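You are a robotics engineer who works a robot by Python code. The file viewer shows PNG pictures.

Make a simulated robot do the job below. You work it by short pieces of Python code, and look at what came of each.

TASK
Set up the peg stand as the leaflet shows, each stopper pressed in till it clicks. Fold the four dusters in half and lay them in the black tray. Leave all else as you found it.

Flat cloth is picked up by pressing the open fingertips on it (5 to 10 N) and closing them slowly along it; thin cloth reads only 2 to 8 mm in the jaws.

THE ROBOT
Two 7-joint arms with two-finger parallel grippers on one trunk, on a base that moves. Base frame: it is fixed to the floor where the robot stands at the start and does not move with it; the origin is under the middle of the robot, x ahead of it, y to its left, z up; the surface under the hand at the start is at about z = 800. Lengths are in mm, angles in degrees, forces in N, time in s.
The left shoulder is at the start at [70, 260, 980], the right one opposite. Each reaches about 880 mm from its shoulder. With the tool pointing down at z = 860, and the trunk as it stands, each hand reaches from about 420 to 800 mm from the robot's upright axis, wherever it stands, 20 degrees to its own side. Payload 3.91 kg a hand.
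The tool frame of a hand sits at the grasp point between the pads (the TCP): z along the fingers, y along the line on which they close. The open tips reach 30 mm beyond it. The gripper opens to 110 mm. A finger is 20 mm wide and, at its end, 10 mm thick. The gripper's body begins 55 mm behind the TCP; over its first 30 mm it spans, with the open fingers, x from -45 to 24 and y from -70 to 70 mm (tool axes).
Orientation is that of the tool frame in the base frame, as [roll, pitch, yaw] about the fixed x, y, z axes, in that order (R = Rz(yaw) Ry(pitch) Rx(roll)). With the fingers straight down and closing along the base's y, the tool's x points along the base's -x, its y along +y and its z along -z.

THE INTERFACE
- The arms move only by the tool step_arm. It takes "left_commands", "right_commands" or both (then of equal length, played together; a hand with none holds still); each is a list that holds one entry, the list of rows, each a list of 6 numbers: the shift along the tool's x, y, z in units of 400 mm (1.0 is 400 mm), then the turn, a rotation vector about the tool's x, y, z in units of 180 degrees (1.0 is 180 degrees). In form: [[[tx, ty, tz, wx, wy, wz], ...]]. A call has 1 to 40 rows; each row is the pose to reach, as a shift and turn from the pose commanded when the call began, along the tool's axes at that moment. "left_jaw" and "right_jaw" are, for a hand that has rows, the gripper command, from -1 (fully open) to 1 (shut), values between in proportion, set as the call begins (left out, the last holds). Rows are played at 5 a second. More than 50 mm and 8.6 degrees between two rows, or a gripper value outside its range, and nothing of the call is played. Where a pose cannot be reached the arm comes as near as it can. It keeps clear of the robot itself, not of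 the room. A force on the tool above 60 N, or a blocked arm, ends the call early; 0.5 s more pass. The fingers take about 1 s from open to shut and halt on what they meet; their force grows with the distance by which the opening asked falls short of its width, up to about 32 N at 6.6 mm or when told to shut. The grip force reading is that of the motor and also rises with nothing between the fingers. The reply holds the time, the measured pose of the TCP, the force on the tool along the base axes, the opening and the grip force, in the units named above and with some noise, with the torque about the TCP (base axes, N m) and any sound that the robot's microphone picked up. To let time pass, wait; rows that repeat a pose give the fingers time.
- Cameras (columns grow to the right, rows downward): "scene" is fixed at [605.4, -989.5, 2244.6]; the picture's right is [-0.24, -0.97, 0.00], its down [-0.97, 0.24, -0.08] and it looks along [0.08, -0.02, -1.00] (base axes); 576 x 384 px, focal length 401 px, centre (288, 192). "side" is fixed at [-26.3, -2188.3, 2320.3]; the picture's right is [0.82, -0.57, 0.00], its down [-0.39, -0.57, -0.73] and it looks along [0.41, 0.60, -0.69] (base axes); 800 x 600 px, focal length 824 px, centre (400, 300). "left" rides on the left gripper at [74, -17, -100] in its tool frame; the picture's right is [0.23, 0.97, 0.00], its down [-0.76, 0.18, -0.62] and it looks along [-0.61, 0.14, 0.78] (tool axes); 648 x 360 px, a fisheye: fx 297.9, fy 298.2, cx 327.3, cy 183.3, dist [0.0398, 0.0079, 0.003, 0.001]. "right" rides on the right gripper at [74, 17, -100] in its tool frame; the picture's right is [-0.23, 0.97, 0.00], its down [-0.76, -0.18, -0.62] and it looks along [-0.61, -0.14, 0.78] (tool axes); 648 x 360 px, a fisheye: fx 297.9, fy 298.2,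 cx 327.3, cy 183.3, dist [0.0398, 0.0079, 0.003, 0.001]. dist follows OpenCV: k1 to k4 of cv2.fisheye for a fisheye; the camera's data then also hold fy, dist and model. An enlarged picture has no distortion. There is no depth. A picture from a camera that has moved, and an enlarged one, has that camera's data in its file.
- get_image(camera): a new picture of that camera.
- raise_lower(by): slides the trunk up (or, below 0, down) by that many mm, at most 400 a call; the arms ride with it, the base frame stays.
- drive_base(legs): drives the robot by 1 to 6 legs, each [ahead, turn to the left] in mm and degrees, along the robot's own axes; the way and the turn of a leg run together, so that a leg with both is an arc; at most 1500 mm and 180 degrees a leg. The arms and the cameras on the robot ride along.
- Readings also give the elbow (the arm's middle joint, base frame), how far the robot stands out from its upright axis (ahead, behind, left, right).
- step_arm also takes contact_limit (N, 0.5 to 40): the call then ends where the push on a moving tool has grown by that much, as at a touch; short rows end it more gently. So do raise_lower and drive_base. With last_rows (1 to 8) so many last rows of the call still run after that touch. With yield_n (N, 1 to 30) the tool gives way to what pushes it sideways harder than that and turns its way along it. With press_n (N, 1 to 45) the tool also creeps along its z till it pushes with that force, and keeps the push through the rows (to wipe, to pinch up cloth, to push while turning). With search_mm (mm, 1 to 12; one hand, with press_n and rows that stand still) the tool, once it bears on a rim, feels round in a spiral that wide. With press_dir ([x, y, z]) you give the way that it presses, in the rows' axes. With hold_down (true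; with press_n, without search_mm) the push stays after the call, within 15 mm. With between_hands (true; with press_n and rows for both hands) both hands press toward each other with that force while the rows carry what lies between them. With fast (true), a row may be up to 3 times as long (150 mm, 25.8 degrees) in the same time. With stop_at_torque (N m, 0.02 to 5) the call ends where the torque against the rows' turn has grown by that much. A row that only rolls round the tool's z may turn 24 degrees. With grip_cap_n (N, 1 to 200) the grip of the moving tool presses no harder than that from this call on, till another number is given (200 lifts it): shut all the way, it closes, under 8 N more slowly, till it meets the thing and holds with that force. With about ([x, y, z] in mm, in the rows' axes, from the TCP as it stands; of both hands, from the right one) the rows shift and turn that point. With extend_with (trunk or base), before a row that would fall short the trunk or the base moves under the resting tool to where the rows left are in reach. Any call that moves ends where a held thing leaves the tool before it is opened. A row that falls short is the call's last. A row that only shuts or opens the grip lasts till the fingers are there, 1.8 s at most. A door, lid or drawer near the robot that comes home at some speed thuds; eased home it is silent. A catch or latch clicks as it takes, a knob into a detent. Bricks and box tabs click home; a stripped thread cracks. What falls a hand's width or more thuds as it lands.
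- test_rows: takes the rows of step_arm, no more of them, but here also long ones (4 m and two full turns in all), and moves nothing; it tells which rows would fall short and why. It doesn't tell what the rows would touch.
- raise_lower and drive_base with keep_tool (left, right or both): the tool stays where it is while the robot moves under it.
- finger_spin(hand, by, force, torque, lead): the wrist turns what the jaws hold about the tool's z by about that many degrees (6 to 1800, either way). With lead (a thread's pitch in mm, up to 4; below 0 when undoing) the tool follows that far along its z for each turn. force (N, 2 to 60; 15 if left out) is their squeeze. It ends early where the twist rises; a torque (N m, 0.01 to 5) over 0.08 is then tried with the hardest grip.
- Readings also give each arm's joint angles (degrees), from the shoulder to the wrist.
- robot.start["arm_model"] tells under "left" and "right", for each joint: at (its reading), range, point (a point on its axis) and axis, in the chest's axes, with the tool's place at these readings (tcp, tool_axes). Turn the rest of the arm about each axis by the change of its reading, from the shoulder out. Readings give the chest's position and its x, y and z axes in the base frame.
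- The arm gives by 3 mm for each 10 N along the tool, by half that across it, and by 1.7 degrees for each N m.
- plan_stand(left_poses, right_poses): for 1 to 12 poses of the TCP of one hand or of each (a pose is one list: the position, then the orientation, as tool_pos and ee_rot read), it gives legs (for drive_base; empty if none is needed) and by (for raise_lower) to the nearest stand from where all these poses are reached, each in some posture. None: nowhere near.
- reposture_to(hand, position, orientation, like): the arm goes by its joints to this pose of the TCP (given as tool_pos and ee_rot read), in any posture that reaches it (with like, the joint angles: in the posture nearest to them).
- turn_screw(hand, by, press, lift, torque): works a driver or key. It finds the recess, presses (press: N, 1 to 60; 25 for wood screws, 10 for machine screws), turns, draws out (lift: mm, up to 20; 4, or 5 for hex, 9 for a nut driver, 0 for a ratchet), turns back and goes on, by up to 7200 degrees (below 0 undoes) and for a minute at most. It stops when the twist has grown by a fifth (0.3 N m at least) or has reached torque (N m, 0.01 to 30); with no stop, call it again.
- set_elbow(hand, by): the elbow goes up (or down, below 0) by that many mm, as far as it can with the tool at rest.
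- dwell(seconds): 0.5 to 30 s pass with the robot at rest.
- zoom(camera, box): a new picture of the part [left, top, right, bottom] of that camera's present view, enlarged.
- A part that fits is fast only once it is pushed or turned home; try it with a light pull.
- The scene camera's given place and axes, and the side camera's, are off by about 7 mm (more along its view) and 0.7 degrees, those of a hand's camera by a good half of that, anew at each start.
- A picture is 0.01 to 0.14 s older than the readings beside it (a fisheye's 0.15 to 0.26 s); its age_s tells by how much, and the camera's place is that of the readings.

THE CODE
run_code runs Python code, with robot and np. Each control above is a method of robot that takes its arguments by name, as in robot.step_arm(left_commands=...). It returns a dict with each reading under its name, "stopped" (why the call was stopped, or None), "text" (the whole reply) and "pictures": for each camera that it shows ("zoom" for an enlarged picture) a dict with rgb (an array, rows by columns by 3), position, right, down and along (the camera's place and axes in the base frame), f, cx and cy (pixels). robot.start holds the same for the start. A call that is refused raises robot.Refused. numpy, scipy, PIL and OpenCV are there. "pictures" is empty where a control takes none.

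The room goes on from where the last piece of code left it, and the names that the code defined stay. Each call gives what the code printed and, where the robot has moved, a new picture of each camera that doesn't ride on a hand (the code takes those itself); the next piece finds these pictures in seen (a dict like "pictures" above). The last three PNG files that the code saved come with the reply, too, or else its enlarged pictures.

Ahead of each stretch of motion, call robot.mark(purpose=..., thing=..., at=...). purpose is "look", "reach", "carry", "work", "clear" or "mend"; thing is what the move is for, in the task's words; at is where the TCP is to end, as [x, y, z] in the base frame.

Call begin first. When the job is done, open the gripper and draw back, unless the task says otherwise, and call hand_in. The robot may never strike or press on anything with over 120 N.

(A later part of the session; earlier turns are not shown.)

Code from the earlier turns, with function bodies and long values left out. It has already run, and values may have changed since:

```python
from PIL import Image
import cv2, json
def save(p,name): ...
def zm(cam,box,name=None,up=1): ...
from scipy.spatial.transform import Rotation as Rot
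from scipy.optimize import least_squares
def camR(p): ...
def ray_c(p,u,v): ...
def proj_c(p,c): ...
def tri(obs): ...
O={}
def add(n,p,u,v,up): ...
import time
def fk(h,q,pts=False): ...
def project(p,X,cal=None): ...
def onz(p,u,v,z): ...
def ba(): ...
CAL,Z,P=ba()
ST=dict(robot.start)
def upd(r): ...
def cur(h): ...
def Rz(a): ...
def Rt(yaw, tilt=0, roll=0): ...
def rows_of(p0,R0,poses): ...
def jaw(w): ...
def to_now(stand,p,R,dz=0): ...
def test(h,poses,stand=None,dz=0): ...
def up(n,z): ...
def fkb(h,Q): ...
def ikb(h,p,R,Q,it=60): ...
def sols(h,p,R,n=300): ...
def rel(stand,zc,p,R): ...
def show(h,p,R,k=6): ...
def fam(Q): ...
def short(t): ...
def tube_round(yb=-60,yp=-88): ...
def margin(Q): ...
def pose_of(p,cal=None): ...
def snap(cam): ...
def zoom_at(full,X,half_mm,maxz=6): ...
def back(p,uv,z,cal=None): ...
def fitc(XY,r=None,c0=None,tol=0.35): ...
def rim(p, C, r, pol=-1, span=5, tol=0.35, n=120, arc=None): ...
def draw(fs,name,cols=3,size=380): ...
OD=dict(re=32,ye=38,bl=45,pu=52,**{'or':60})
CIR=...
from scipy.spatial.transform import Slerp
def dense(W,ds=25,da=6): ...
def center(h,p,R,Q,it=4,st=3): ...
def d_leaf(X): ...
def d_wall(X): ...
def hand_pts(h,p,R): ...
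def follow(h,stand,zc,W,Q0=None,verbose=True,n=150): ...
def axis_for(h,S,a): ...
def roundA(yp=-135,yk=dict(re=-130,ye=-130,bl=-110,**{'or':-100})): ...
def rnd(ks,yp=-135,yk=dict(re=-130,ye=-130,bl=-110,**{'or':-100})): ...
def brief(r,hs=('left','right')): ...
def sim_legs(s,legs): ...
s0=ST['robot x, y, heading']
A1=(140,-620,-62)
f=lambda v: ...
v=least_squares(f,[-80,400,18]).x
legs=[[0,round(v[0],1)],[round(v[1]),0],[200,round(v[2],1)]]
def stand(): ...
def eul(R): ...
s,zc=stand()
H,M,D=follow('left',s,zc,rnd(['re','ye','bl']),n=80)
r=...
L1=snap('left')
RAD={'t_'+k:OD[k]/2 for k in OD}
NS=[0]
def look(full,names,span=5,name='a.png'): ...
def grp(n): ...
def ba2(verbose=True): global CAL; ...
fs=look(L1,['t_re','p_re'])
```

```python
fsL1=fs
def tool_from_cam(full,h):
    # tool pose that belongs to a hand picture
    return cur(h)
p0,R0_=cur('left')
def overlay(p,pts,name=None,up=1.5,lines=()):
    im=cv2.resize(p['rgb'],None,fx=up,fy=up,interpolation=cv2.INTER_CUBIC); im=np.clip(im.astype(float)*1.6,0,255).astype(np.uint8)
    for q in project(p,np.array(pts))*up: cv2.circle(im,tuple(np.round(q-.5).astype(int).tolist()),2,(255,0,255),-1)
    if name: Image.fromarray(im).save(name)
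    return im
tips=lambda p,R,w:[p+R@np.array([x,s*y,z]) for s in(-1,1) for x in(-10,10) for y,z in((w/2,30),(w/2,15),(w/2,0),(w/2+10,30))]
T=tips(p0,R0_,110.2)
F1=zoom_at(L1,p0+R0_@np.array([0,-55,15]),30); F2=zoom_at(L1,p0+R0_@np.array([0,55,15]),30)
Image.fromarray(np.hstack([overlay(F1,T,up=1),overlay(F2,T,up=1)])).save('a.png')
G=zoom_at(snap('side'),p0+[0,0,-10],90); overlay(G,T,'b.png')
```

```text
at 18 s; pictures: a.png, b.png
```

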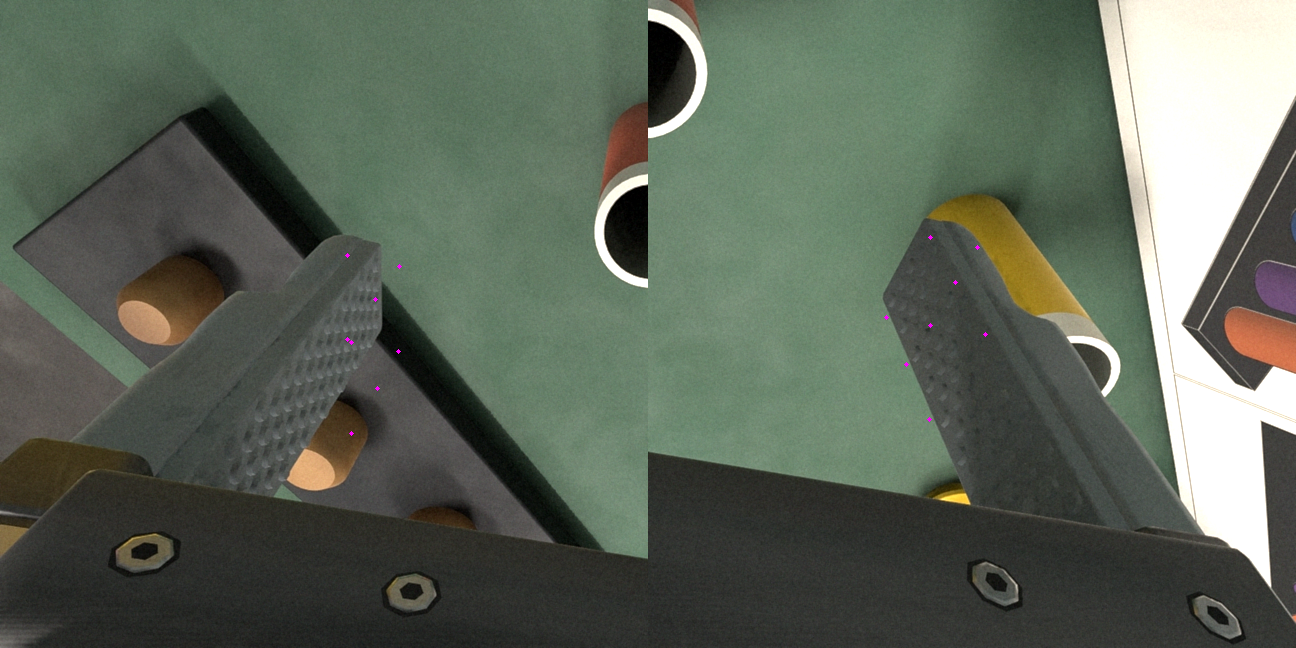

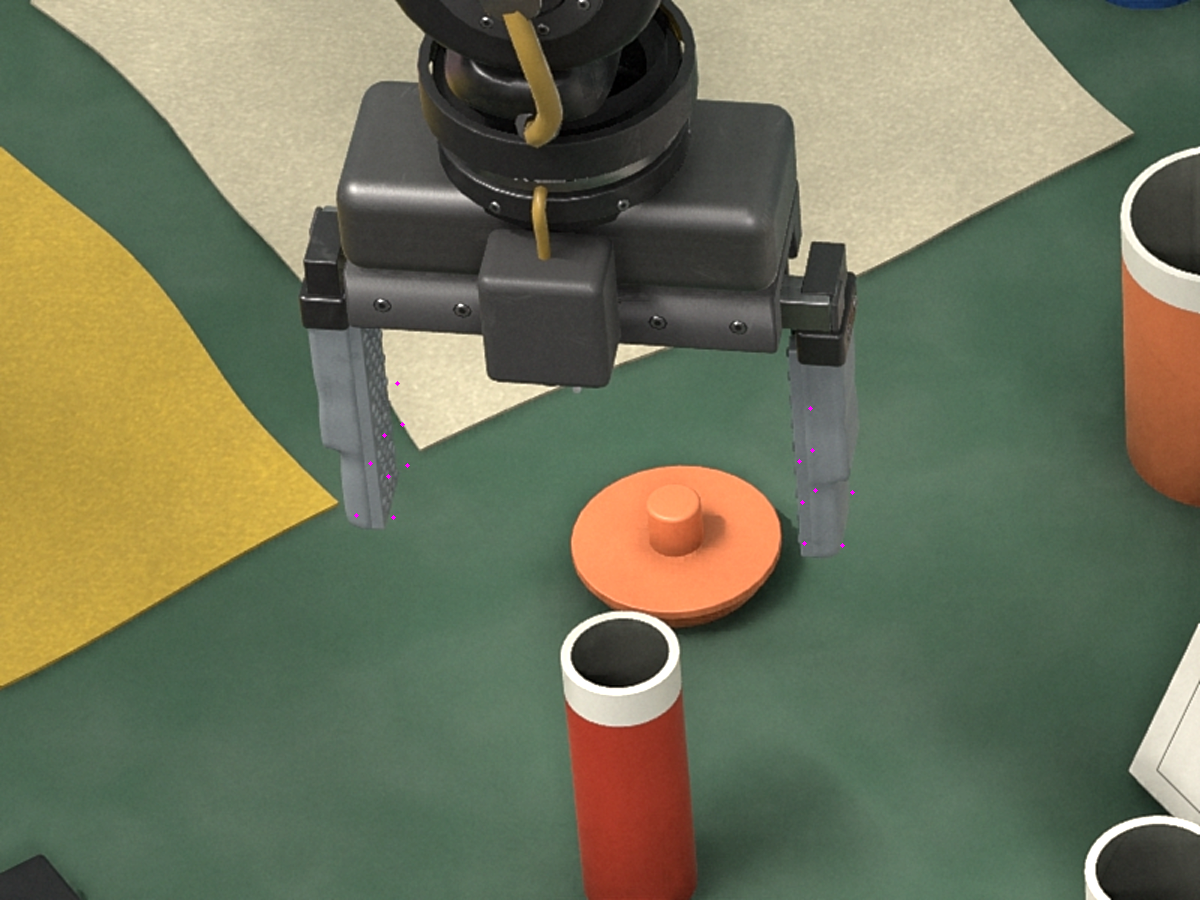

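```python
R1=snap('right'); pr,Rr=cur('right')
F3=zoom_at(R1,pr+Rr@np.array([0,-55,25]),14); F4=zoom_at(R1,pr+Rr@np.array([0,55,25]),14)
F1=zoom_at(L1,p0+R0_@np.array([0,-55,25]),14); F2=zoom_at(L1,p0+R0_@np.array([0,55,25]),14)
def br(p,g=2.0): return np.clip(p['rgb'].astype(float)*g,0,255).astype(np.uint8)
Image.fromarray(np.vstack([np.hstack([br(F1),br(F2)]),np.hstack([br(F3),br(F4)])])).save('a.png')
```

```text
at 18 s; pictures: a.png
```

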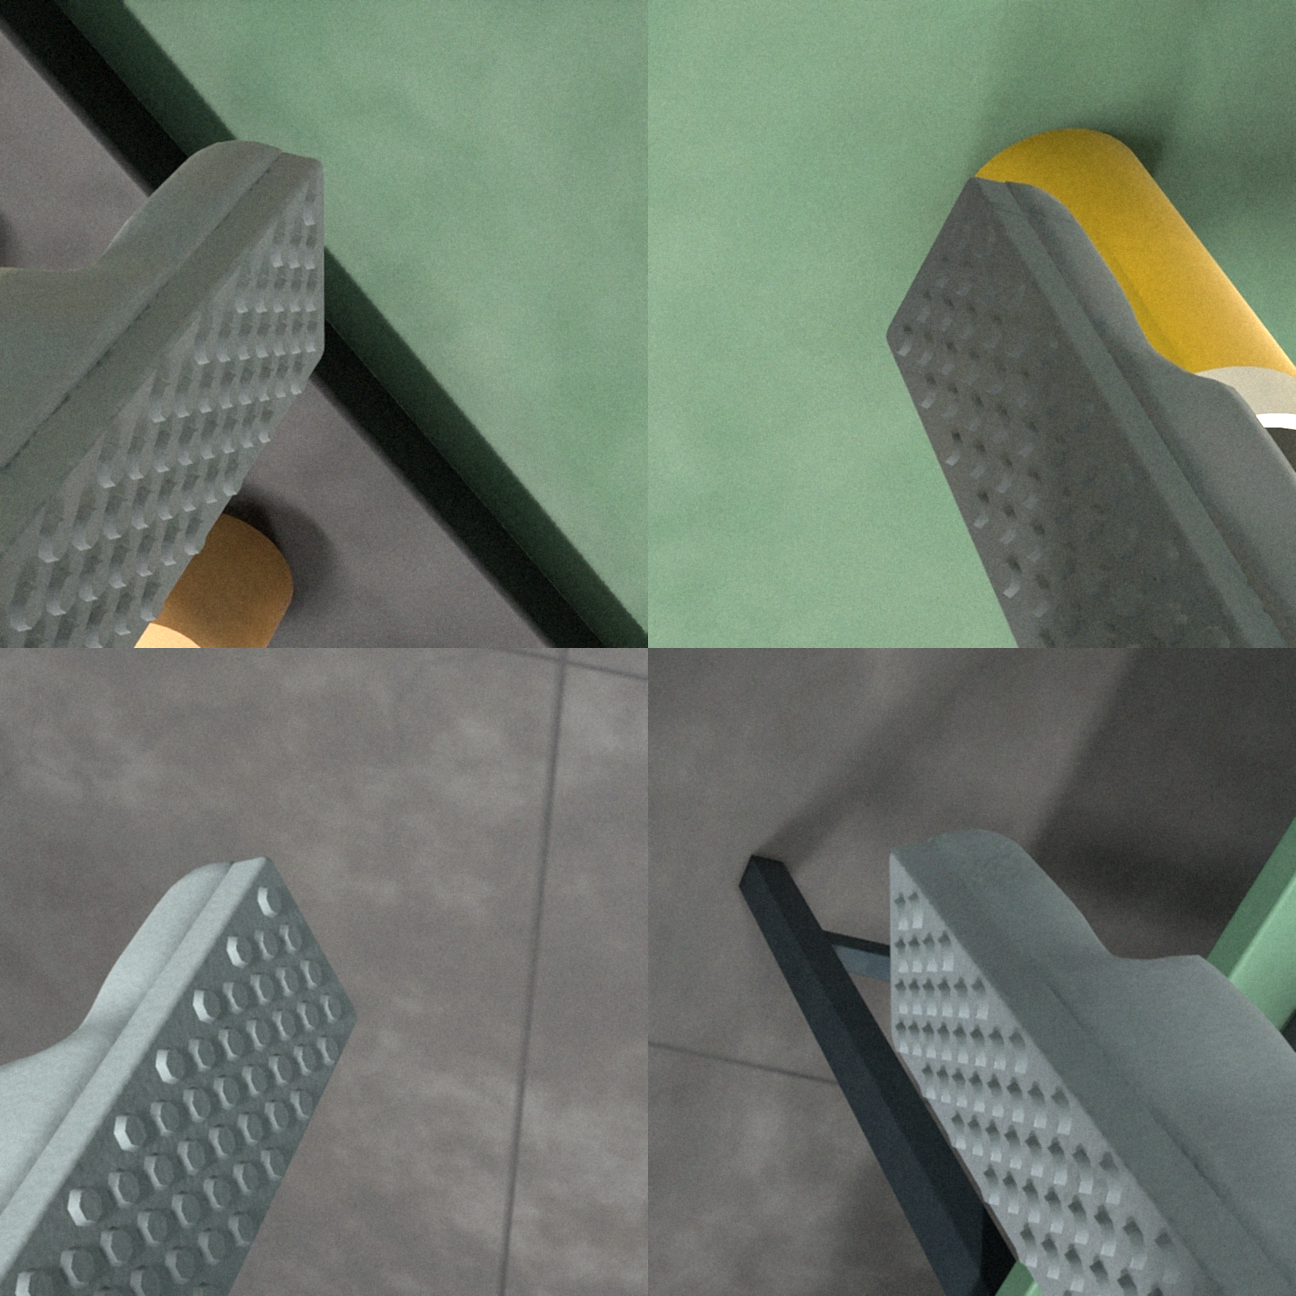

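```python
print('cam in tool',R0_.T@(L1['position']-p0),Rr.T@(R1['position']-pr))
KN=[]  # (picture, tool pos, tool R, sx, sy, u, v, sigma px)
for p,(pp,RR),sy,a,b in [(F1,(p0,R0_),-1,(324,160),(324,355)),(F2,(p0,R0_),1,(325,176),(238,335)),(F3,(pr,Rr),-1,(266,207),(358,370)),(F4,(pr,Rr),1,(242,205),(243,390))]:
    KN+=[(p,pp,RR,1,sy,*a,3.5),(p,pp,RR,-1,sy,*b,3.5)]
KN+=[(G,p0,R0_,-1,-1,385/1.5,528/1.5,2.0),(G,p0,R0_,-1,1,802/1.5,556/1.5,2.0)]
def ba2(verbose=True):
    global CAL
    pn=[n for n in O if len(O[n])>1 and n not in RAD and not n.startswith('tr_')]; cn=sorted({f['name'] for f in CIR}); nm=pn+cn; ix={n:i for i,n in enumerate(nm)}
    gs=sorted({grp(n) for n in nm}); cams=list(CAL); shots=sorted({f['p']['shot'] for f in CIR if f['p']['cam'] in('left','right')})
    x0=np.r_[np.concatenate([CAL[c] for c in cams]),[np.mean([P[n][2] for n in nm if grp(n)==g]) for g in gs],np.ravel([P[n][:2] for n in nm]),np.zeros(3*len(shots)),0,0,0]
    sub=[f['uv'][np.linspace(0,len(f['uv'])-1,16).astype(int)] for f in CIR]
    def un(x):
        a=24+len(gs); b=a+2*len(nm)
        return {c:x[6*i:6*i+6] for i,c in enumerate(cams)},dict(zip(gs,x[24:a])),x[a:b].reshape(-1,2),dict(zip(shots,x[b:-3].reshape(-1,3)))
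    def fun(x):
        cal,Z,XY,SH=un(x); e=x[-3:]; r=[x[len(x)-3-3*len(shots):-3]/0.5,e/0.7]
        for c in cams:
            s=(5,0.45) if c in('scene','side') else (2.5,0.25); r+=[cal[c][:3]/s[0],cal[c][3:]/s[1]]
        for p,pp,RR,sx,sy,u,v,sg in KN: r.append((project(p,pp+RR@[sx*(10+e[0]),sy*(55.6+e[1]),30+e[2]],cal)[0]-[u,v])/sg)
        for n in pn:
            X=np.r_[XY[ix[n]],Z[grp(n)]]
            for p,u,v in O[n]: r.append((project(p,X,cal)[0]-[u,v])/(1.2 if p['cam'] in('scene','side') else 1.2))
        for f,uv in zip(CIR,sub):
            n=f['name']; sh=SH.get(f['p'].get('shot'),np.zeros(3)) if f['p']['cam'] in('left','right') else np.zeros(3)
            q=back(f['p'],uv,Z[grp(n)]-sh[2],cal)[:,:2]+sh[:2]; d=np.linalg.norm(q-XY[ix[n]],axis=1)-RAD[n]
            r.append((d-0.7*d.mean())/0.3)
        return np.concatenate(r)
    s=least_squares(fun,x0,loss='soft_l1',x_scale='jac',max_nfev=15); CAL,Z,XY,SH=un(s.x)
    for n in nm: P[n]=np.r_[XY[ix[n]],Z[grp(n)]]
    if verbose:
        print('rms %.2f'%np.sqrt(np.mean(s.fun**2)),{c:np.round(CAL[c],2).tolist() for c in CAL},'e',s.x[-3:]); print({k:round(float(v),1) for k,v in Z.items() if not k.startswith('lf')}); print('shots',{k:np.round(v,1).tolist() for k,v in SH.items()})
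CIR+=fsL1; t0=time.time(); ba2(); print(time.time()-t0)
for n in ['t_re','t_ye','t_bl','t_or','t_pu','p_re','p_ye','p_bl','p_pu','p_or']: print(n,P[n])
```

```text
cam in tool [  73.7  -17.2 -100.3] [  74.2   15.8 -101.3]
rms 0.71 {'scene': [0.87, 8.91, -7.49, 0.37, 0.09, -0.06], 'side': [-0.86, -3.0, 0.23, 0.02, 0.05, 0.42], 'left': [-1.24, 1.96, 2.78, -0.18, -0.37, 0.06], 'right': [7.12, 1.95, 3.79, 0.01, -0.17, -0.17]} e [-0.3 -0.  -0.2]
{'board': 817.5, 'flange': 810.5, 'knob': 825.0, 'peg': 851.1, 'table': 799.5, 'tube': 888.7}
shots {1: [-0.9, -1.9, 0.2]}
4.334618091583252
t_re [ 630.4 -923.2  888.7]
t_ye [  704.8 -1072.7   888.7]
t_bl [ 968.9 -676.2  888.7]
t_or [ 865.5 -870.7  888.7]
t_pu [  982.2 -1577.4   888.7]
p_re [ 443.  -880.9  851.1]
p_ye [ 445.1 -960.8  851.1]
p_bl [  447.2 -1040.7   851.1]
p_pu [  449.3 -1120.6   851.1]
p_or [  451.4 -1200.5   851.1]
at 18 s; pictures: none, as the robot has not moved
```

```python
class _S: pass
def gn(fun,x0,iters=5,**k):
    x=np.array(x0,float)
    for it in range(iters):
        r=fun(x); J=np.array([(fun(x+1e-3*np.eye(len(x))[i])-r)/1e-3 for i in range(len(x))]).T; dx=np.zeros(len(x))
        for _ in range(8):
            w=1/np.sqrt(np.maximum(1,np.abs(r+J@dx)/2)); dx=-np.linalg.lstsq(J*w[:,None],r*w,rcond=None)[0]
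        x+=dx
        if np.abs(dx).max()<0.05: break
    s=_S(); s.x=x; s.fun=fun(x); s.J=J; return s
import inspect
_ls=least_squares
def ba3(v=True):
    global least_squares
    least_squares=lambda f,x0,**k: gn(f,x0)
    try: ba2(v)
    finally: least_squares=_ls
t0=time.time(); ba3(); print(time.time()-t0)
for n in ['t_re','t_ye','t_bl','t_or','t_pu','p_re','p_ye','p_bl','p_pu','p_or']: print(n,P[n])
```

```text
rms 0.46 {'scene': [-0.39, 7.49, -8.63, 0.42, 0.0, -0.12], 'side': [1.88, -2.47, 2.52, 0.13, 0.0, 0.36], 'left': [0.07, 2.53, 1.25, 0.18, -0.25, -0.07], 'right': [6.44, 1.6, 3.11, -0.19, 0.11, -0.13]} e [-0.3  0.2  0.1]
{'board': 817.5, 'flange': 811.0, 'knob': 825.6, 'peg': 851.4, 'table': 800.4, 'tube': 889.3}
shots {1: [-0.0, 0.1, -0.1]}
1.6435184478759766
t_re [ 633.4 -920.4  889.3]
t_ye [  708.  -1070.    889.3]
t_bl [ 972.2 -672.4  889.3]
t_or [ 868.7 -867.5  889.3]
t_pu [  985.9 -1574.5   889.3]
p_re [ 446.  -878.4  851.4]
p_ye [ 448.1 -958.3  851.4]
p_bl [  450.3 -1038.2   851.4]
p_pu [  452.5 -1118.2   851.4]
p_or [  454.7 -1198.1   851.4]
at 18 s; pictures: none, as the robot has not moved
```

```python
def smooth(W,v=42,w=7.5,blend=45,n=None,ease=(2.5,3.5)):
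    # W: list of (p,R), first is the start; returns poses at 5 a second on a path with rounded corners
    Pn=np.array([np.array(p,float) for p,_ in W]); Rs=Rot.from_matrix([R for _,R in W])
    seg=np.maximum(np.linalg.norm(np.diff(Pn,axis=0),axis=1),np.degrees((Rs[1:]*Rs[:-1].inv()).magnitude())*v/w); seg=np.maximum(seg,1e-3)
    s=np.r_[0,np.cumsum(seg)]; sl=Slerp(s,Rs); L=s[-1]
    lin=lambda t:np.array([np.interp(t,s,Pn[:,k]) for k in range(3)])
    def pos(t):
        for i in range(1,len(s)-1):
            b=min(blend,seg[i-1]/2,seg[i]/2)
            if abs(t-s[i])<b:
                u=(t-s[i]+b)/(2*b); return (1-u)**2*lin(s[i]-b)+2*u*(1-u)*Pn[i]+u*u*lin(s[i]+b)
        return lin(t)
    def prof(n):
        i=np.arange(1,n+1); return np.minimum(1,np.minimum(i/ease[0],(n+1-i)/ease[1]))
    if n is None:
        n=2
        while prof(n).sum()*v<L: n+=1
    t=np.cumsum(prof(n)); t=t/t[-1]*L
    return [(pos(x),sl(min(x,L)).as_matrix()) for x in t]
def go(h,W,width=None,v=42,w=7.5,blend=45,hold=0,check=True,quiet=False,n=None,ease=(2.5,3.5),**kw):
    p0,R0=cur(h); ps=smooth([(p0,R0)]+list(W),v,w,blend,n,ease); ps+= [ps[-1]]*hold
    assert len(ps)<=40,len(ps)
    a={h+'_commands':[rows_of(p0,R0,ps)]}
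    if check:
        t=robot.test_rows(**a)['text']
        if not t.startswith('every row'): raise RuntimeError(t)
    if width is not None: a[h+'_jaw']=jaw(width)
    r=upd(robot.step_arm(**a,**kw))
    if not quiet: brief(r,[h]); print(' err',np.array(r[h+'_tool_pos'])-W[-1][0],'rows',len(ps))
    return r
def grip(h,width,n=1,**kw):
    r=upd(robot.step_arm(**{h+'_commands':[[[0]*6]*n],h+'_jaw':jaw(width)},**kw)); brief(r,[h]); return r
def inhand(h,kind,k,ztool,name='a.png',span=4):
    # centre of a rim held in the hand, as offset from the TCP in base axes
    full=snap(h); p,R=cur(h); C=p+[0,0,ztool]; z=zoom_at(full,C,RAD[kind+k]+12); f=rim(z,C,RAD[kind+k],-1 if kind=='t_' else 0,span,0.3)
    draw([f],name,1,500); off=f['C']-p; print('in hand',off,'tool',R.T@off,'r %.2f/%.2f'%(f['r'],RAD[kind+k]),f['n']); return R.T@off
robot.mark(purpose='reach',thing='red tube',at=up('t_re',878).round().tolist())
go('left',[(up('t_re',935),Rt(-130)),(up('t_re',878),Rt(-130))],width=62,v=30)
grip('left',0,grip_cap_n=15)
off=inhand('left','t_','re',P['t_re'][2]-cur('left')[0][2])
```

```text
t 19.4 stopped None
 left pos [633.6, -920.5, 877.9] rot [-179.8, 0.0, 50.0] F [-0.2, -0.2, -0.1] T [0.02, -0.02, 0.01] w 61.9 g 0.1 q [  87.   36. -124.   98.  -55.   -6.   83.] 
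 base [139.3, -625.7, -62.4] chest [141.5, -625.9, 1311.0] {"left joints allow a turn about the tool's z of": [260.0, -90.0]}
 err [ 0.2 -0.1 -0.1] rows 6
t 22.0 stopped None
 left pos [633.7, -920.4, 878.3] rot [-179.8, -0.1, 50.0] F [-0.2, -0.3, -0.2] T [0.02, -0.01, 0.0] w 30.9 g 15.2 q [  88.   36. -124.   98.  -56.   -6.   83.] 
 base [139.3, -625.7, -62.4] chest [141.5, -625.9, 1311.0] {'left_mean force': [-0.09, -0.1, 0.02], 'right_mean force': [-0.02, 0.37, 0.03], "left joints allow a turn about the tool's z of": [260.0, -90.0]}
in hand [-0.1  0.1 11. ] tool [  0.   -0.1 -11. ] r 15.89/16.00 74
at 22 s; pictures: scene, side, a.png
```

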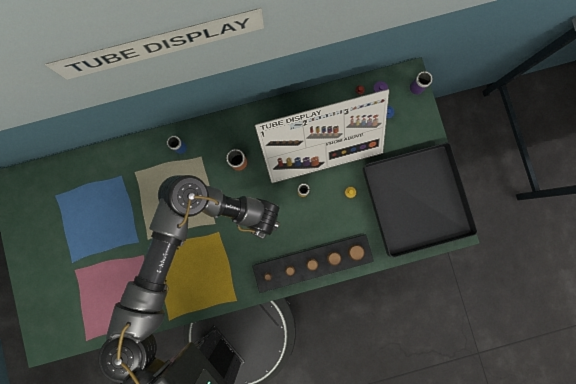

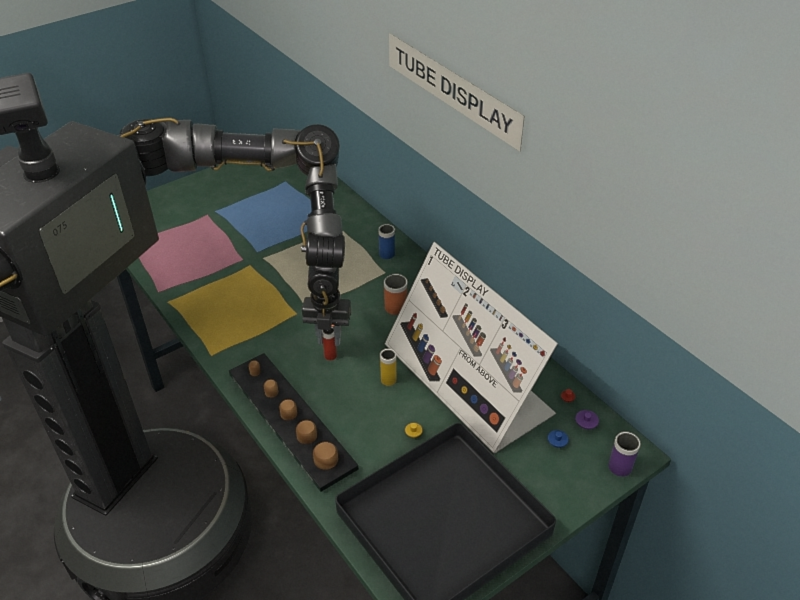

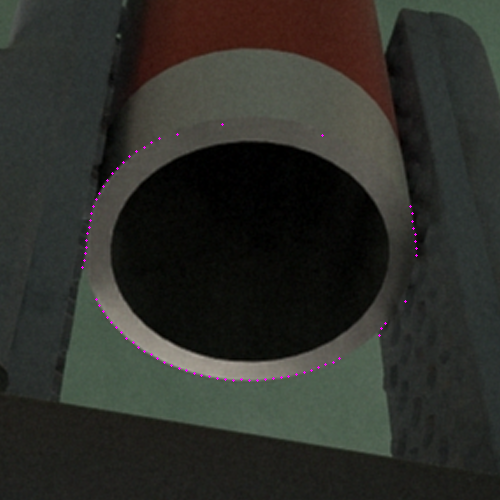

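```python
CIR=[f for f in CIR]
robot.mark(purpose='carry',thing='red tube',at=up('p_re',895).round().tolist())
go('left',[(up('t_re',965),Rt(-130)),(up('p_re',965),Rt(-135)),(up('p_re',938),Rt(-135))],v=38)
L2=snap('left'); Image.fromarray(L2['rgb']).resize((1296,720),Image.LANCZOS).save('b.png')
g=zoom_at(snap('side'),P['p_re']+[0,0,15],50); Image.fromarray(br(g,1.5)).save('c.png')
```

```text
t 24.6 stopped None
 left pos [445.5, -878.7, 936.9] rot [179.8, -0.1, 45.3] F [0.1, -0.1, -0.3] T [0.01, 0.03, 0.0] w 30.9 g 15.1 q [  91.   18. -118.  127.  -67.  -16.  123.] 
 base [139.3, -625.7, -62.4] chest [141.1, -625.9, 1309.4] {"left joints allow a turn about the tool's z of": [290.0, -50.0]}
 err [-0.5 -0.3 -1.1] rows 11
at 25 s; pictures: scene, side, b.png, c.png
```

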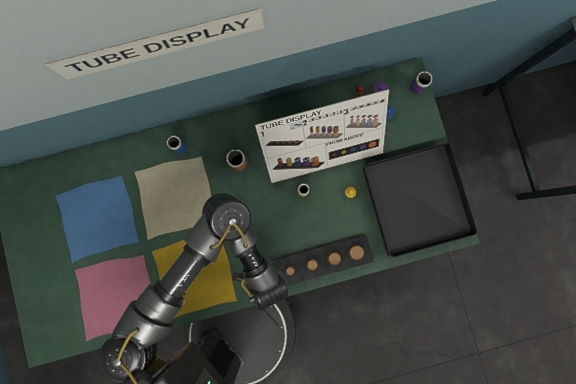

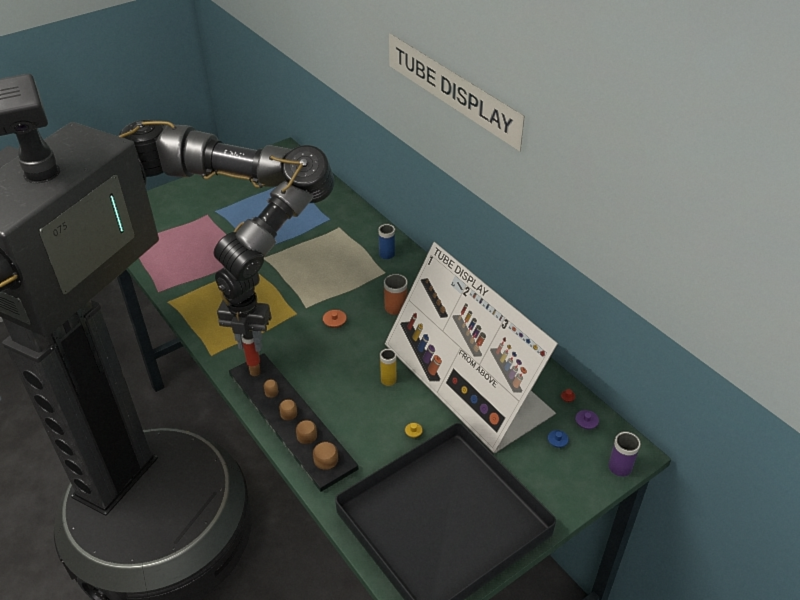

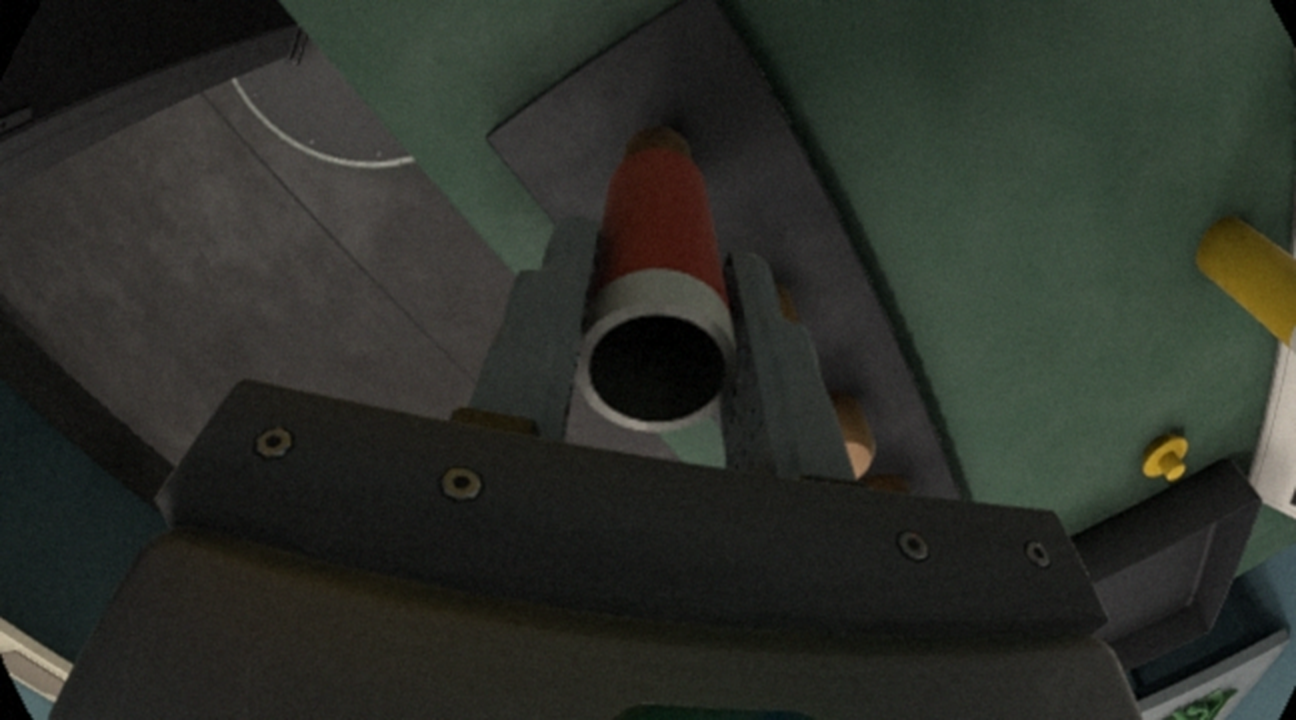

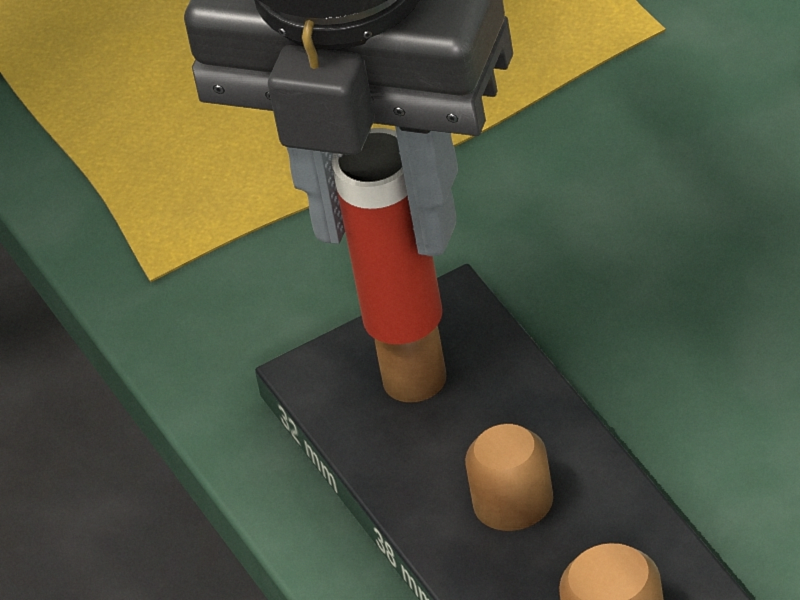

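```python
r=go('left',[(up('p_re',925),Rt(-135)),(up('p_re',892),Rt(-135))],v=6,ease=(1,2),contact_limit=6)
g=zoom_at(snap('side'),P['p_re']+[0,0,15],50); Image.fromarray(br(g,1.5)).save('c.png')
```

```text
t 27.1 stopped stopped in row 8 (left hand): the force on the tool changed by as much as was asked; the commanded pose now lies on the row's line, as far along as the tool got
 left pos [445.7, -879.0, 898.1] rot [179.9, -0.1, 44.8] F [-0.1, -0.3, 0.1] T [0.03, 0.01, 0.0] w 30.9 g 15.5 q [  85.   18. -120.  122.  -65.  -20.  118.] 
 base [139.2, -625.6, -62.4] chest [141.5, -625.9, 1309.3] {"left joints allow a turn about the tool's z of": [290.0, -50.0], 'stopped in row 8 (left hand)': "the force on the tool changed by as much as was asked; the commanded pose now lies on the row's line, as far along as the tool got"}
 err [-0.3 -0.6  6.1] rows 8
at 27 s; pictures: scene, side, c.png
```

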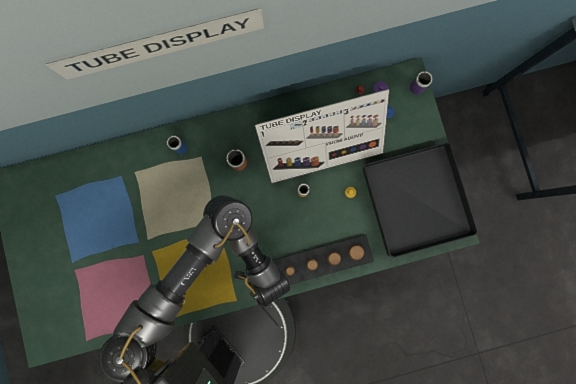

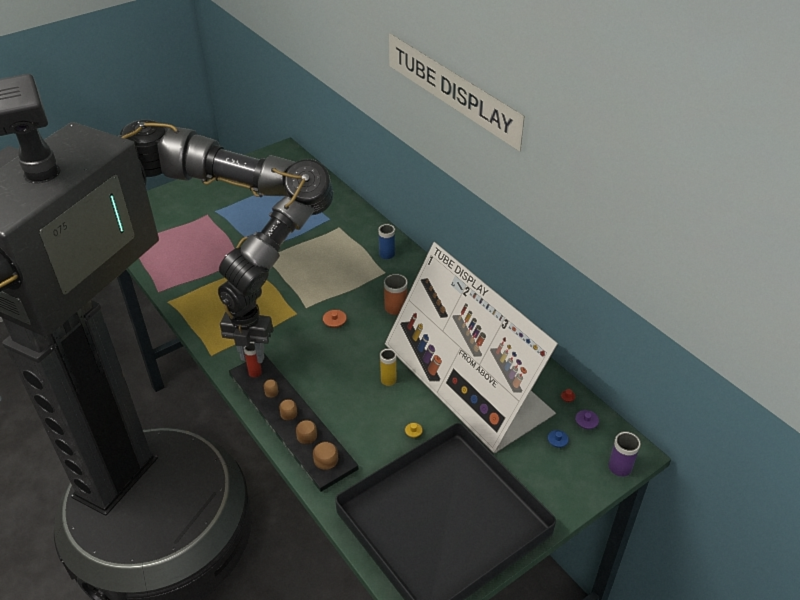

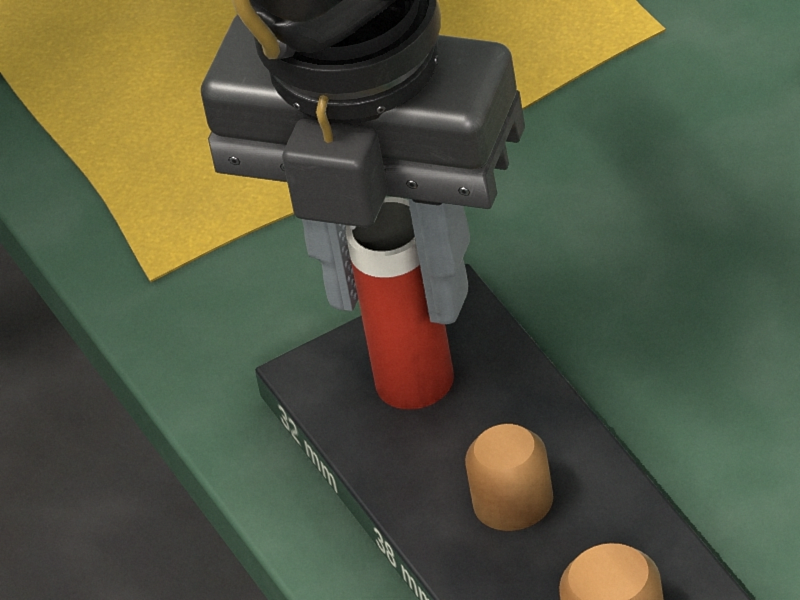

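```python
off=inhand('left','t_','re',11.0)
for z in (817.5,820):
    f=rim(g,np.r_[P['p_re'][:2],z],16,0,3,0.3,arc=(170,300),n=60); print(z,f['C'],f['r'],f['n'])
a=np.radians(np.arange(150,330,10)); im=overlay(g,np.r_[P['p_re'][:2],817.5]+16*np.c_[np.cos(a),np.sin(a),0*a],up=3)
Image.fromarray(im[900:1350,900:1600]).save('b.png')
```

```text
in hand [ 0.  0. 11.] tool [  0.1   0.  -11. ] r 16.02/16.00 95
817.5 [ 446.1 -877.5  817.5] 15.737550874345452 60
820 [ 445.3 -879.7  820. ] 15.700746854720794 60
at 27 s; pictures: a.png, b.png
```

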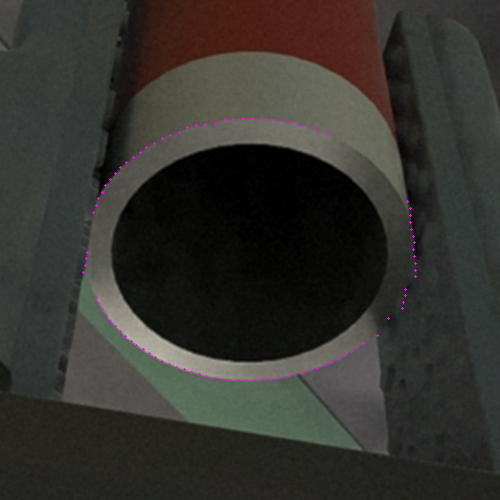

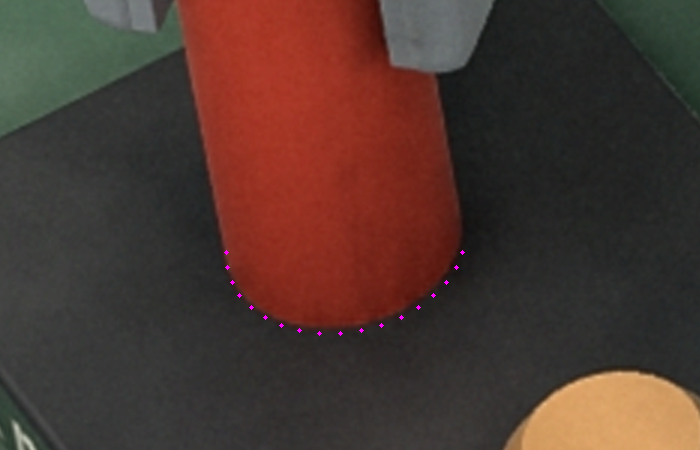

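```python
def go(h,W,width=None,v=42,w=7.5,blend=45,hold=0,lead=0,check=True,quiet=False,n=None,ease=(2.5,3.5),**kw):
    p0,R0=cur(h); ps=[(p0,R0)]*lead+smooth([(p0,R0)]+list(W),v,w,blend,n,ease); ps+= [ps[-1]]*hold
    assert len(ps)<=40,len(ps)
    a={h+'_commands':[rows_of(p0,R0,ps)]}
    if check:
        t=robot.test_rows(**a)['text']
        if not t.startswith('every row'): raise RuntimeError(t)
    if width is not None: a[h+'_jaw']=jaw(width)
    r=upd(robot.step_arm(**a,**kw))
    if not quiet: brief(r,[h]); print(' err',np.array(r[h+'_tool_pos'])-W[-1][0],'rows',len(ps))
    return r
def brief(r,hs=('left','right')):
    s='t %.1f stopped %s'%(r['time'],(r['stopped'] or 'no')[:110])
    for h in hs:
        s+='\n %s pos %s rot %s F %s T %s w %s g %s q %s'%(h,r[h+'_tool_pos'],r[h+'_ee_rot'],r[h+'_wrist_force'],r[h+'_torque'],r[h+'_width'],r[h+'_grasp_force'],np.round(r[h+'_joint angles']))
    known=set(robot.start.keys())
    ex={k:v for k,v in r.items() if k not in known and 'joints allow' not in k and not k.startswith('stopped')}
    print(s,ex if ex else '')
    for l in r['text'].split('\n'):
        if l.split(':')[0] not in r: print(' >',l)
def here(h,z=None,dz=0):
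    p,R=cur(h); p=p.copy(); p[2]=(p[2] if z is None else z)+dz; return p,R
robot.mark(purpose='reach',thing='yellow tube',at=up('t_ye',878).round().tolist())
go('left',[here('left',980),(up('t_ye',975),Rt(-130)),(up('t_ye',878),Rt(-130))],width=66,lead=2,blend=40)
r=grip('left',0,grip_cap_n=15)
assert abs(r['left_width']-37)<2.5
off=inhand('left','t_','ye',P['t_ye'][2]-cur('left')[0][2])
assert np.hypot(*off[:2])<2
robot.mark(purpose='carry',thing='yellow tube',at=up('p_ye',897).round().tolist())
Rp=Rt(-135); d=(Rp@off)*[1,1,0]
go('left',[(up('t_ye',965),Rt(-130)),(up('p_ye',965)-d,Rp),(up('p_ye',938)-d,Rp)],v=40)
g=zoom_at(snap('side'),P['p_ye']+[0,0,15],50); Image.fromarray(br(g,1.5)).save('c.png')
```

```text
t 31.2 stopped no
 left pos [708.1, -1069.8, 877.3] rot [-179.8, 0.1, 50.0] F [-0.2, 0.0, 0.0] T [-0.01, -0.01, 0.0] w 66.0 g 0.0 q [  83.   14. -127.   42.  -57.   22.   59.] 
 err [ 0.1  0.2 -0.7] rows 17
t 33.2 stopped no
 left pos [708.3, -1070.1, 878.0] rot [-179.8, 0.0, 49.9] F [-0.2, -0.1, -0.2] T [0.02, -0.05, 0.0] w 37.1 g 15.4 q [  83.   14. -127.   42.  -57.   23.   59.] {'left_mean force': [-0.09, -0.09, 0.12], 'right_mean force': [-0.27, 0.13, -0.27]}
in hand [-0.2 -0.2 11.3] tool [ -0.3  -0.1 -11.3] r 18.86/19.00 81
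t 36.2 stopped no
 left pos [448.8, -958.5, 937.2] rot [179.9, 0.1, 45.3] F [0.1, -0.2, -0.1] T [0.02, 0.02, 0.0] w 37.1 g 14.7 q [  88.   16. -112.  110.  -70.   -9.  111.] 
 err [ 0.4 -0.3 -0.8] rows 13
at 36 s; pictures: scene, side, a.png, c.png
```

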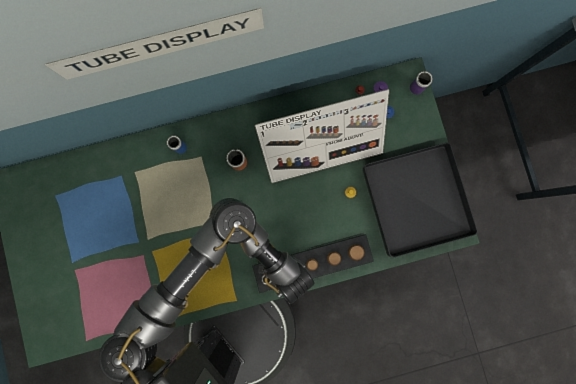

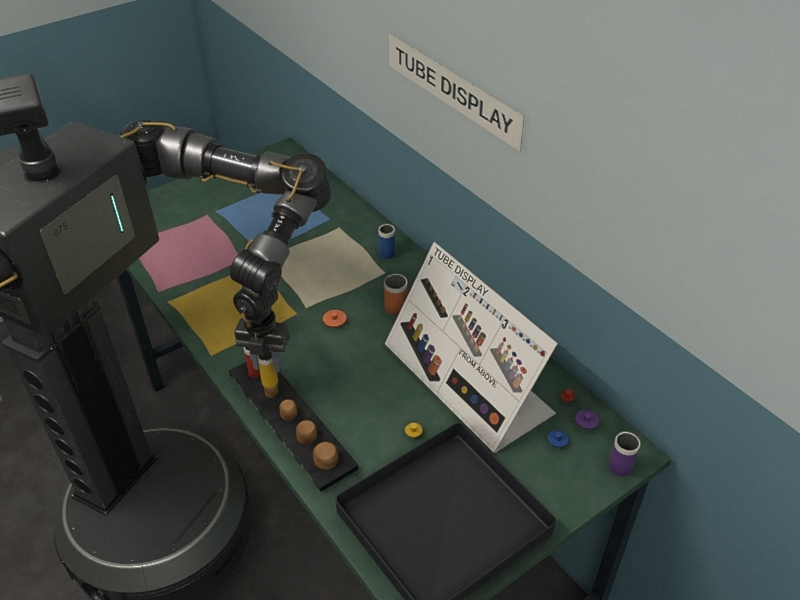

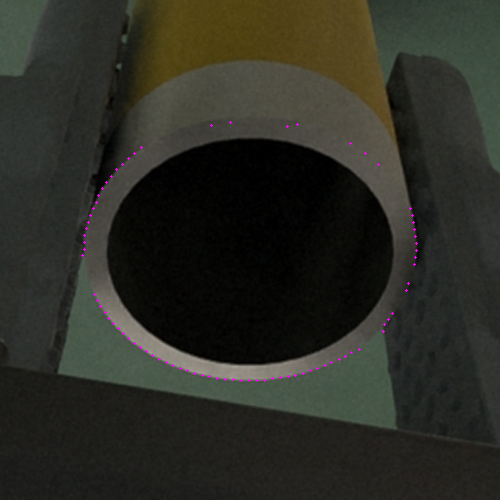

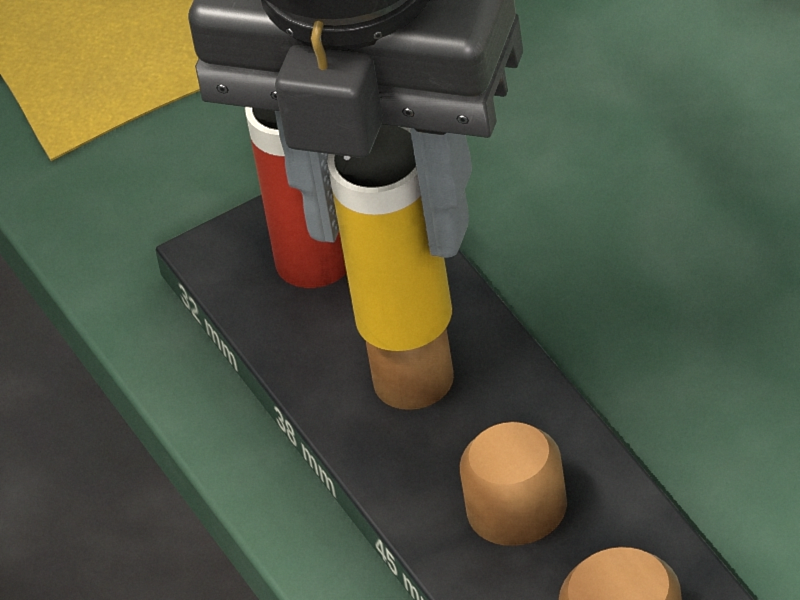

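```python
def seat(h,k,Rp,d):
    r=go(h,[(up('p_'+k,925)-d,Rp),(up('p_'+k,893)-d,Rp)],v=6,ease=(1,2),contact_limit=6)
    assert r[h+'_tool_pos'][2]<899.5
seat('left','ye',Rp,d)
robot.mark(purpose='reach',thing='blue tube',at=up('t_bl',878).round().tolist())
go('left',[here('left',980),(up('t_bl',975),Rt(-110)),(up('t_bl',878),Rt(-110))],width=74,lead=2,blend=40,v=45)
r=grip('left',0,grip_cap_n=15)
assert abs(r['left_width']-44)<2.5
off=inhand('left','t_','bl',P['t_bl'][2]-cur('left')[0][2])
assert np.hypot(*off[:2])<2
robot.mark(purpose='carry',thing='blue tube',at=up('p_bl',897).round().tolist())
Rp=Rt(-135); d=(Rp@off)*[1,1,0]
go('left',[(up('t_bl',965),Rt(-110)),((720,-790,975),Rt(-120)),((560,-1020,970),Rt(-132)),(up('p_bl',965)-d,Rp),(up('p_bl',938)-d,Rp)],v=45,blend=80)
g=zoom_at(snap('side'),P['p_bl']+[0,0,15],50); Image.fromarray(br(g,1.5)).save('c.png')
```

```text
t 38.7 stopped stopped in row 8 (left hand): the force on the tool changed by as much as was asked; the commanded pose now li
 left pos [447.8, -958.4, 897.9] rot [179.9, 0.1, 44.8] F [-0.1, -0.3, 0.5] T [0.03, -0.05, 0.0] w 37.1 g 15.4 q [  84.   15. -113.  106.  -68.  -12.  106.] 
 err [-0.6 -0.2  4.9] rows 8
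t 44.0 stopped no
 left pos [972.3, -671.8, 877.7] rot [-179.7, -0.3, 69.9] F [0.0, -0.2, -0.1] T [0.02, 0.01, 0.0] w 73.8 g 0.1 q [  79.   64. -122.   49.  -54.   21.   36.] 
 err [ 0.1  0.6 -0.3] rows 22
t 46.6 stopped no
 left pos [972.1, -671.7, 877.7] rot [-179.9, 0.0, 69.9] F [0.4, 0.1, 0.4] T [0.06, -0.04, 0.0] w 43.9 g 15.2 q [  79.   64. -121.   50.  -53.   21.   36.] {'left_mean force': [0.0, -0.16, 0.02], 'right_mean force': [-0.13, 0.0, 0.03]}
in hand [-0.4 -0.5 11.6] tool [ -0.6  -0.2 -11.6] r 22.38/22.50 107
t 51.2 stopped no
 left pos [450.6, -1038.6, 938.0] rot [-179.9, -0.2, 44.9] F [-0.1, 0.0, -0.4] T [0.01, 0.0, 0.0] w 43.9 g 15.3 q [  88.    9. -110.   89.  -70.   -2.   97.] 
 err [-0.3 -0.6  0. ] rows 20
at 51 s; pictures: scene, side, a.png, c.png
```

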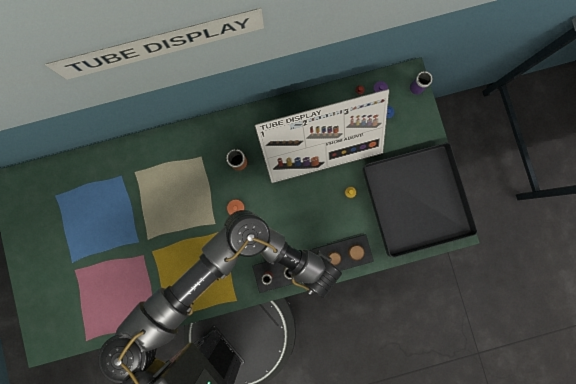

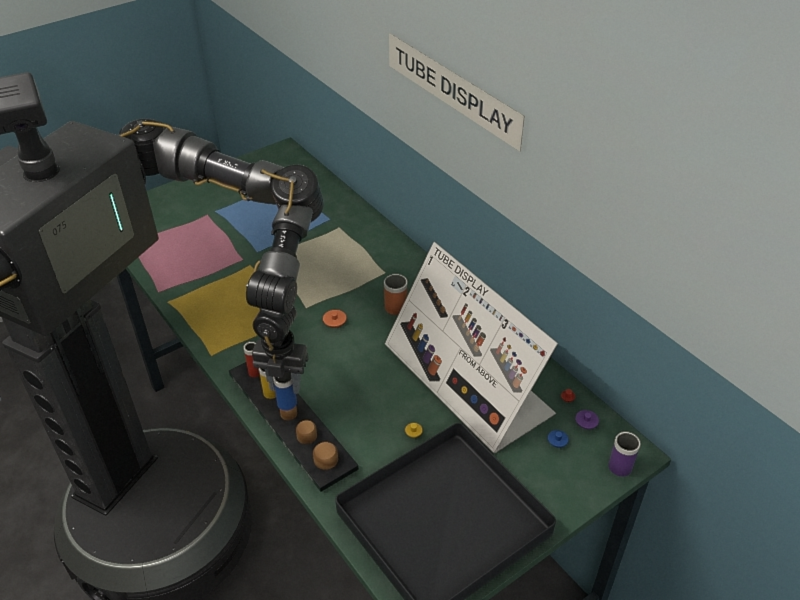

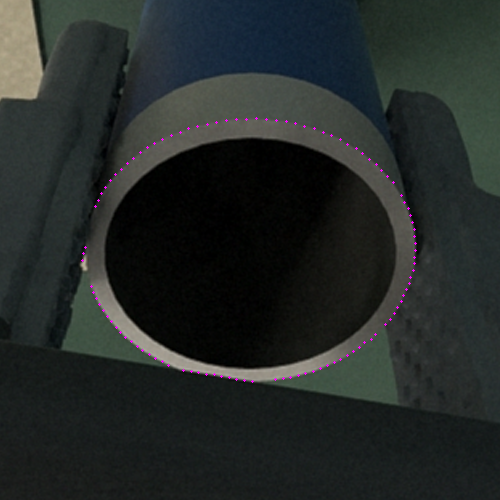

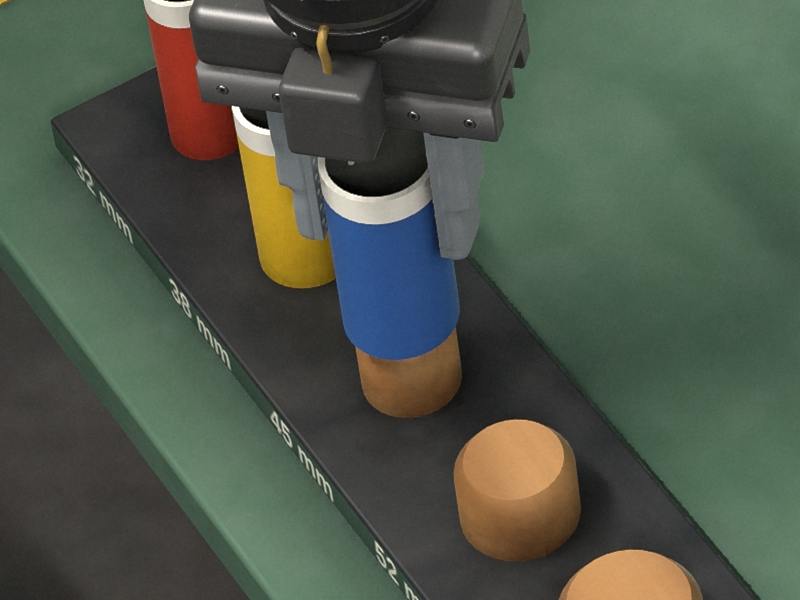

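```python
seat('left','bl',Rp,d)
robot.mark(purpose='reach',thing='orange tube',at=up('t_or',878).round().tolist())
go('left',[here('left',980),((700,-880,980),Rt(-112)),(up('t_or',975),Rt(-100)),(up('t_or',878),Rt(-100))],width=88,lead=2,blend=40,v=45)
r=grip('left',0,grip_cap_n=15)
assert abs(r['left_width']-59)<2.5
off=inhand('left','t_','or',P['t_or'][2]-cur('left')[0][2])
Rp=Rt(-135); d=(Rp@off)*[1,1,0]
Wor=[(up('t_or',960),Rt(-100)),((700,-880,970),Rt(-112)),((550,-1170,968),Rt(-130)),(up('p_or',965)-d,Rp),(up('p_or',938)-d,Rp)]
print(test('left',Wor+[(up('p_or',893),Rp)]))
s,zc=stand(); follow('left',s,zc,[cur('left')]+Wor+[(up('p_or',893),Rp)],Q0=ST['left_joint angles']);
```

```text
t 53.7 stopped stopped in row 9 (left hand): the force on the tool changed by as much as was asked; the commanded pose now li
 left pos [451.2, -1038.2, 897.7] rot [180.0, 0.3, 44.9] F [-0.5, 0.3, 0.0] T [0.05, 0.06, 0.0] w 43.9 g 15.2 q [  84.    8. -113.   86.  -66.   -4.   95.] 
 err [ 0.3 -0.2  4.7] rows 9
t 58.4 stopped no
 left pos [868.2, -865.3, 879.1] rot [179.8, -0.3, 80.4] F [0.0, -0.4, -0.4] T [0.05, 0.01, 0.01] w 88.1 g 0.1 q [  84.   47. -120.   61.  -57.   12.   71.] 
 err [-0.5  2.2  1.1] rows 19
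t 60.7 stopped no
 left pos [868.7, -865.5, 879.2] rot [179.9, 0.0, 80.4] F [-0.5, -0.2, 0.3] T [0.01, 0.05, -0.01] w 58.5 g 13.9 q [  84.   48. -120.   60.  -57.   12.   70.] {'left_mean force': [-0.02, -0.31, -0.08], 'right_mean force': [-0.33, -0.04, -0.03]}
in hand [-0.4 -1.2 10.1] tool [ -1.2  -0.2 -10.1] r 29.63/30.00 69
left hand would fall short: row 6 (row 6: joint 2, 3 at its end (1 is at the shoulder); short by 44.0 mm and 0.0 degrees; another posture of the arm reaches the last pose; with extend_with the robot looks for a place from which the rows are in reach)
(141.6, -625.8, np.float64(-62.37408457503508)) 1308.6 margin -1 at [  455. -1198.   916.] q [  81.  -23. -147.   17.  -57.   45.   77.] fails 2 leaf/wall [ 37. 134.] q0 [  82.   48. -117.   60.  -59.   11.   69.]
at 61 s; pictures: scene, side, a.png
```

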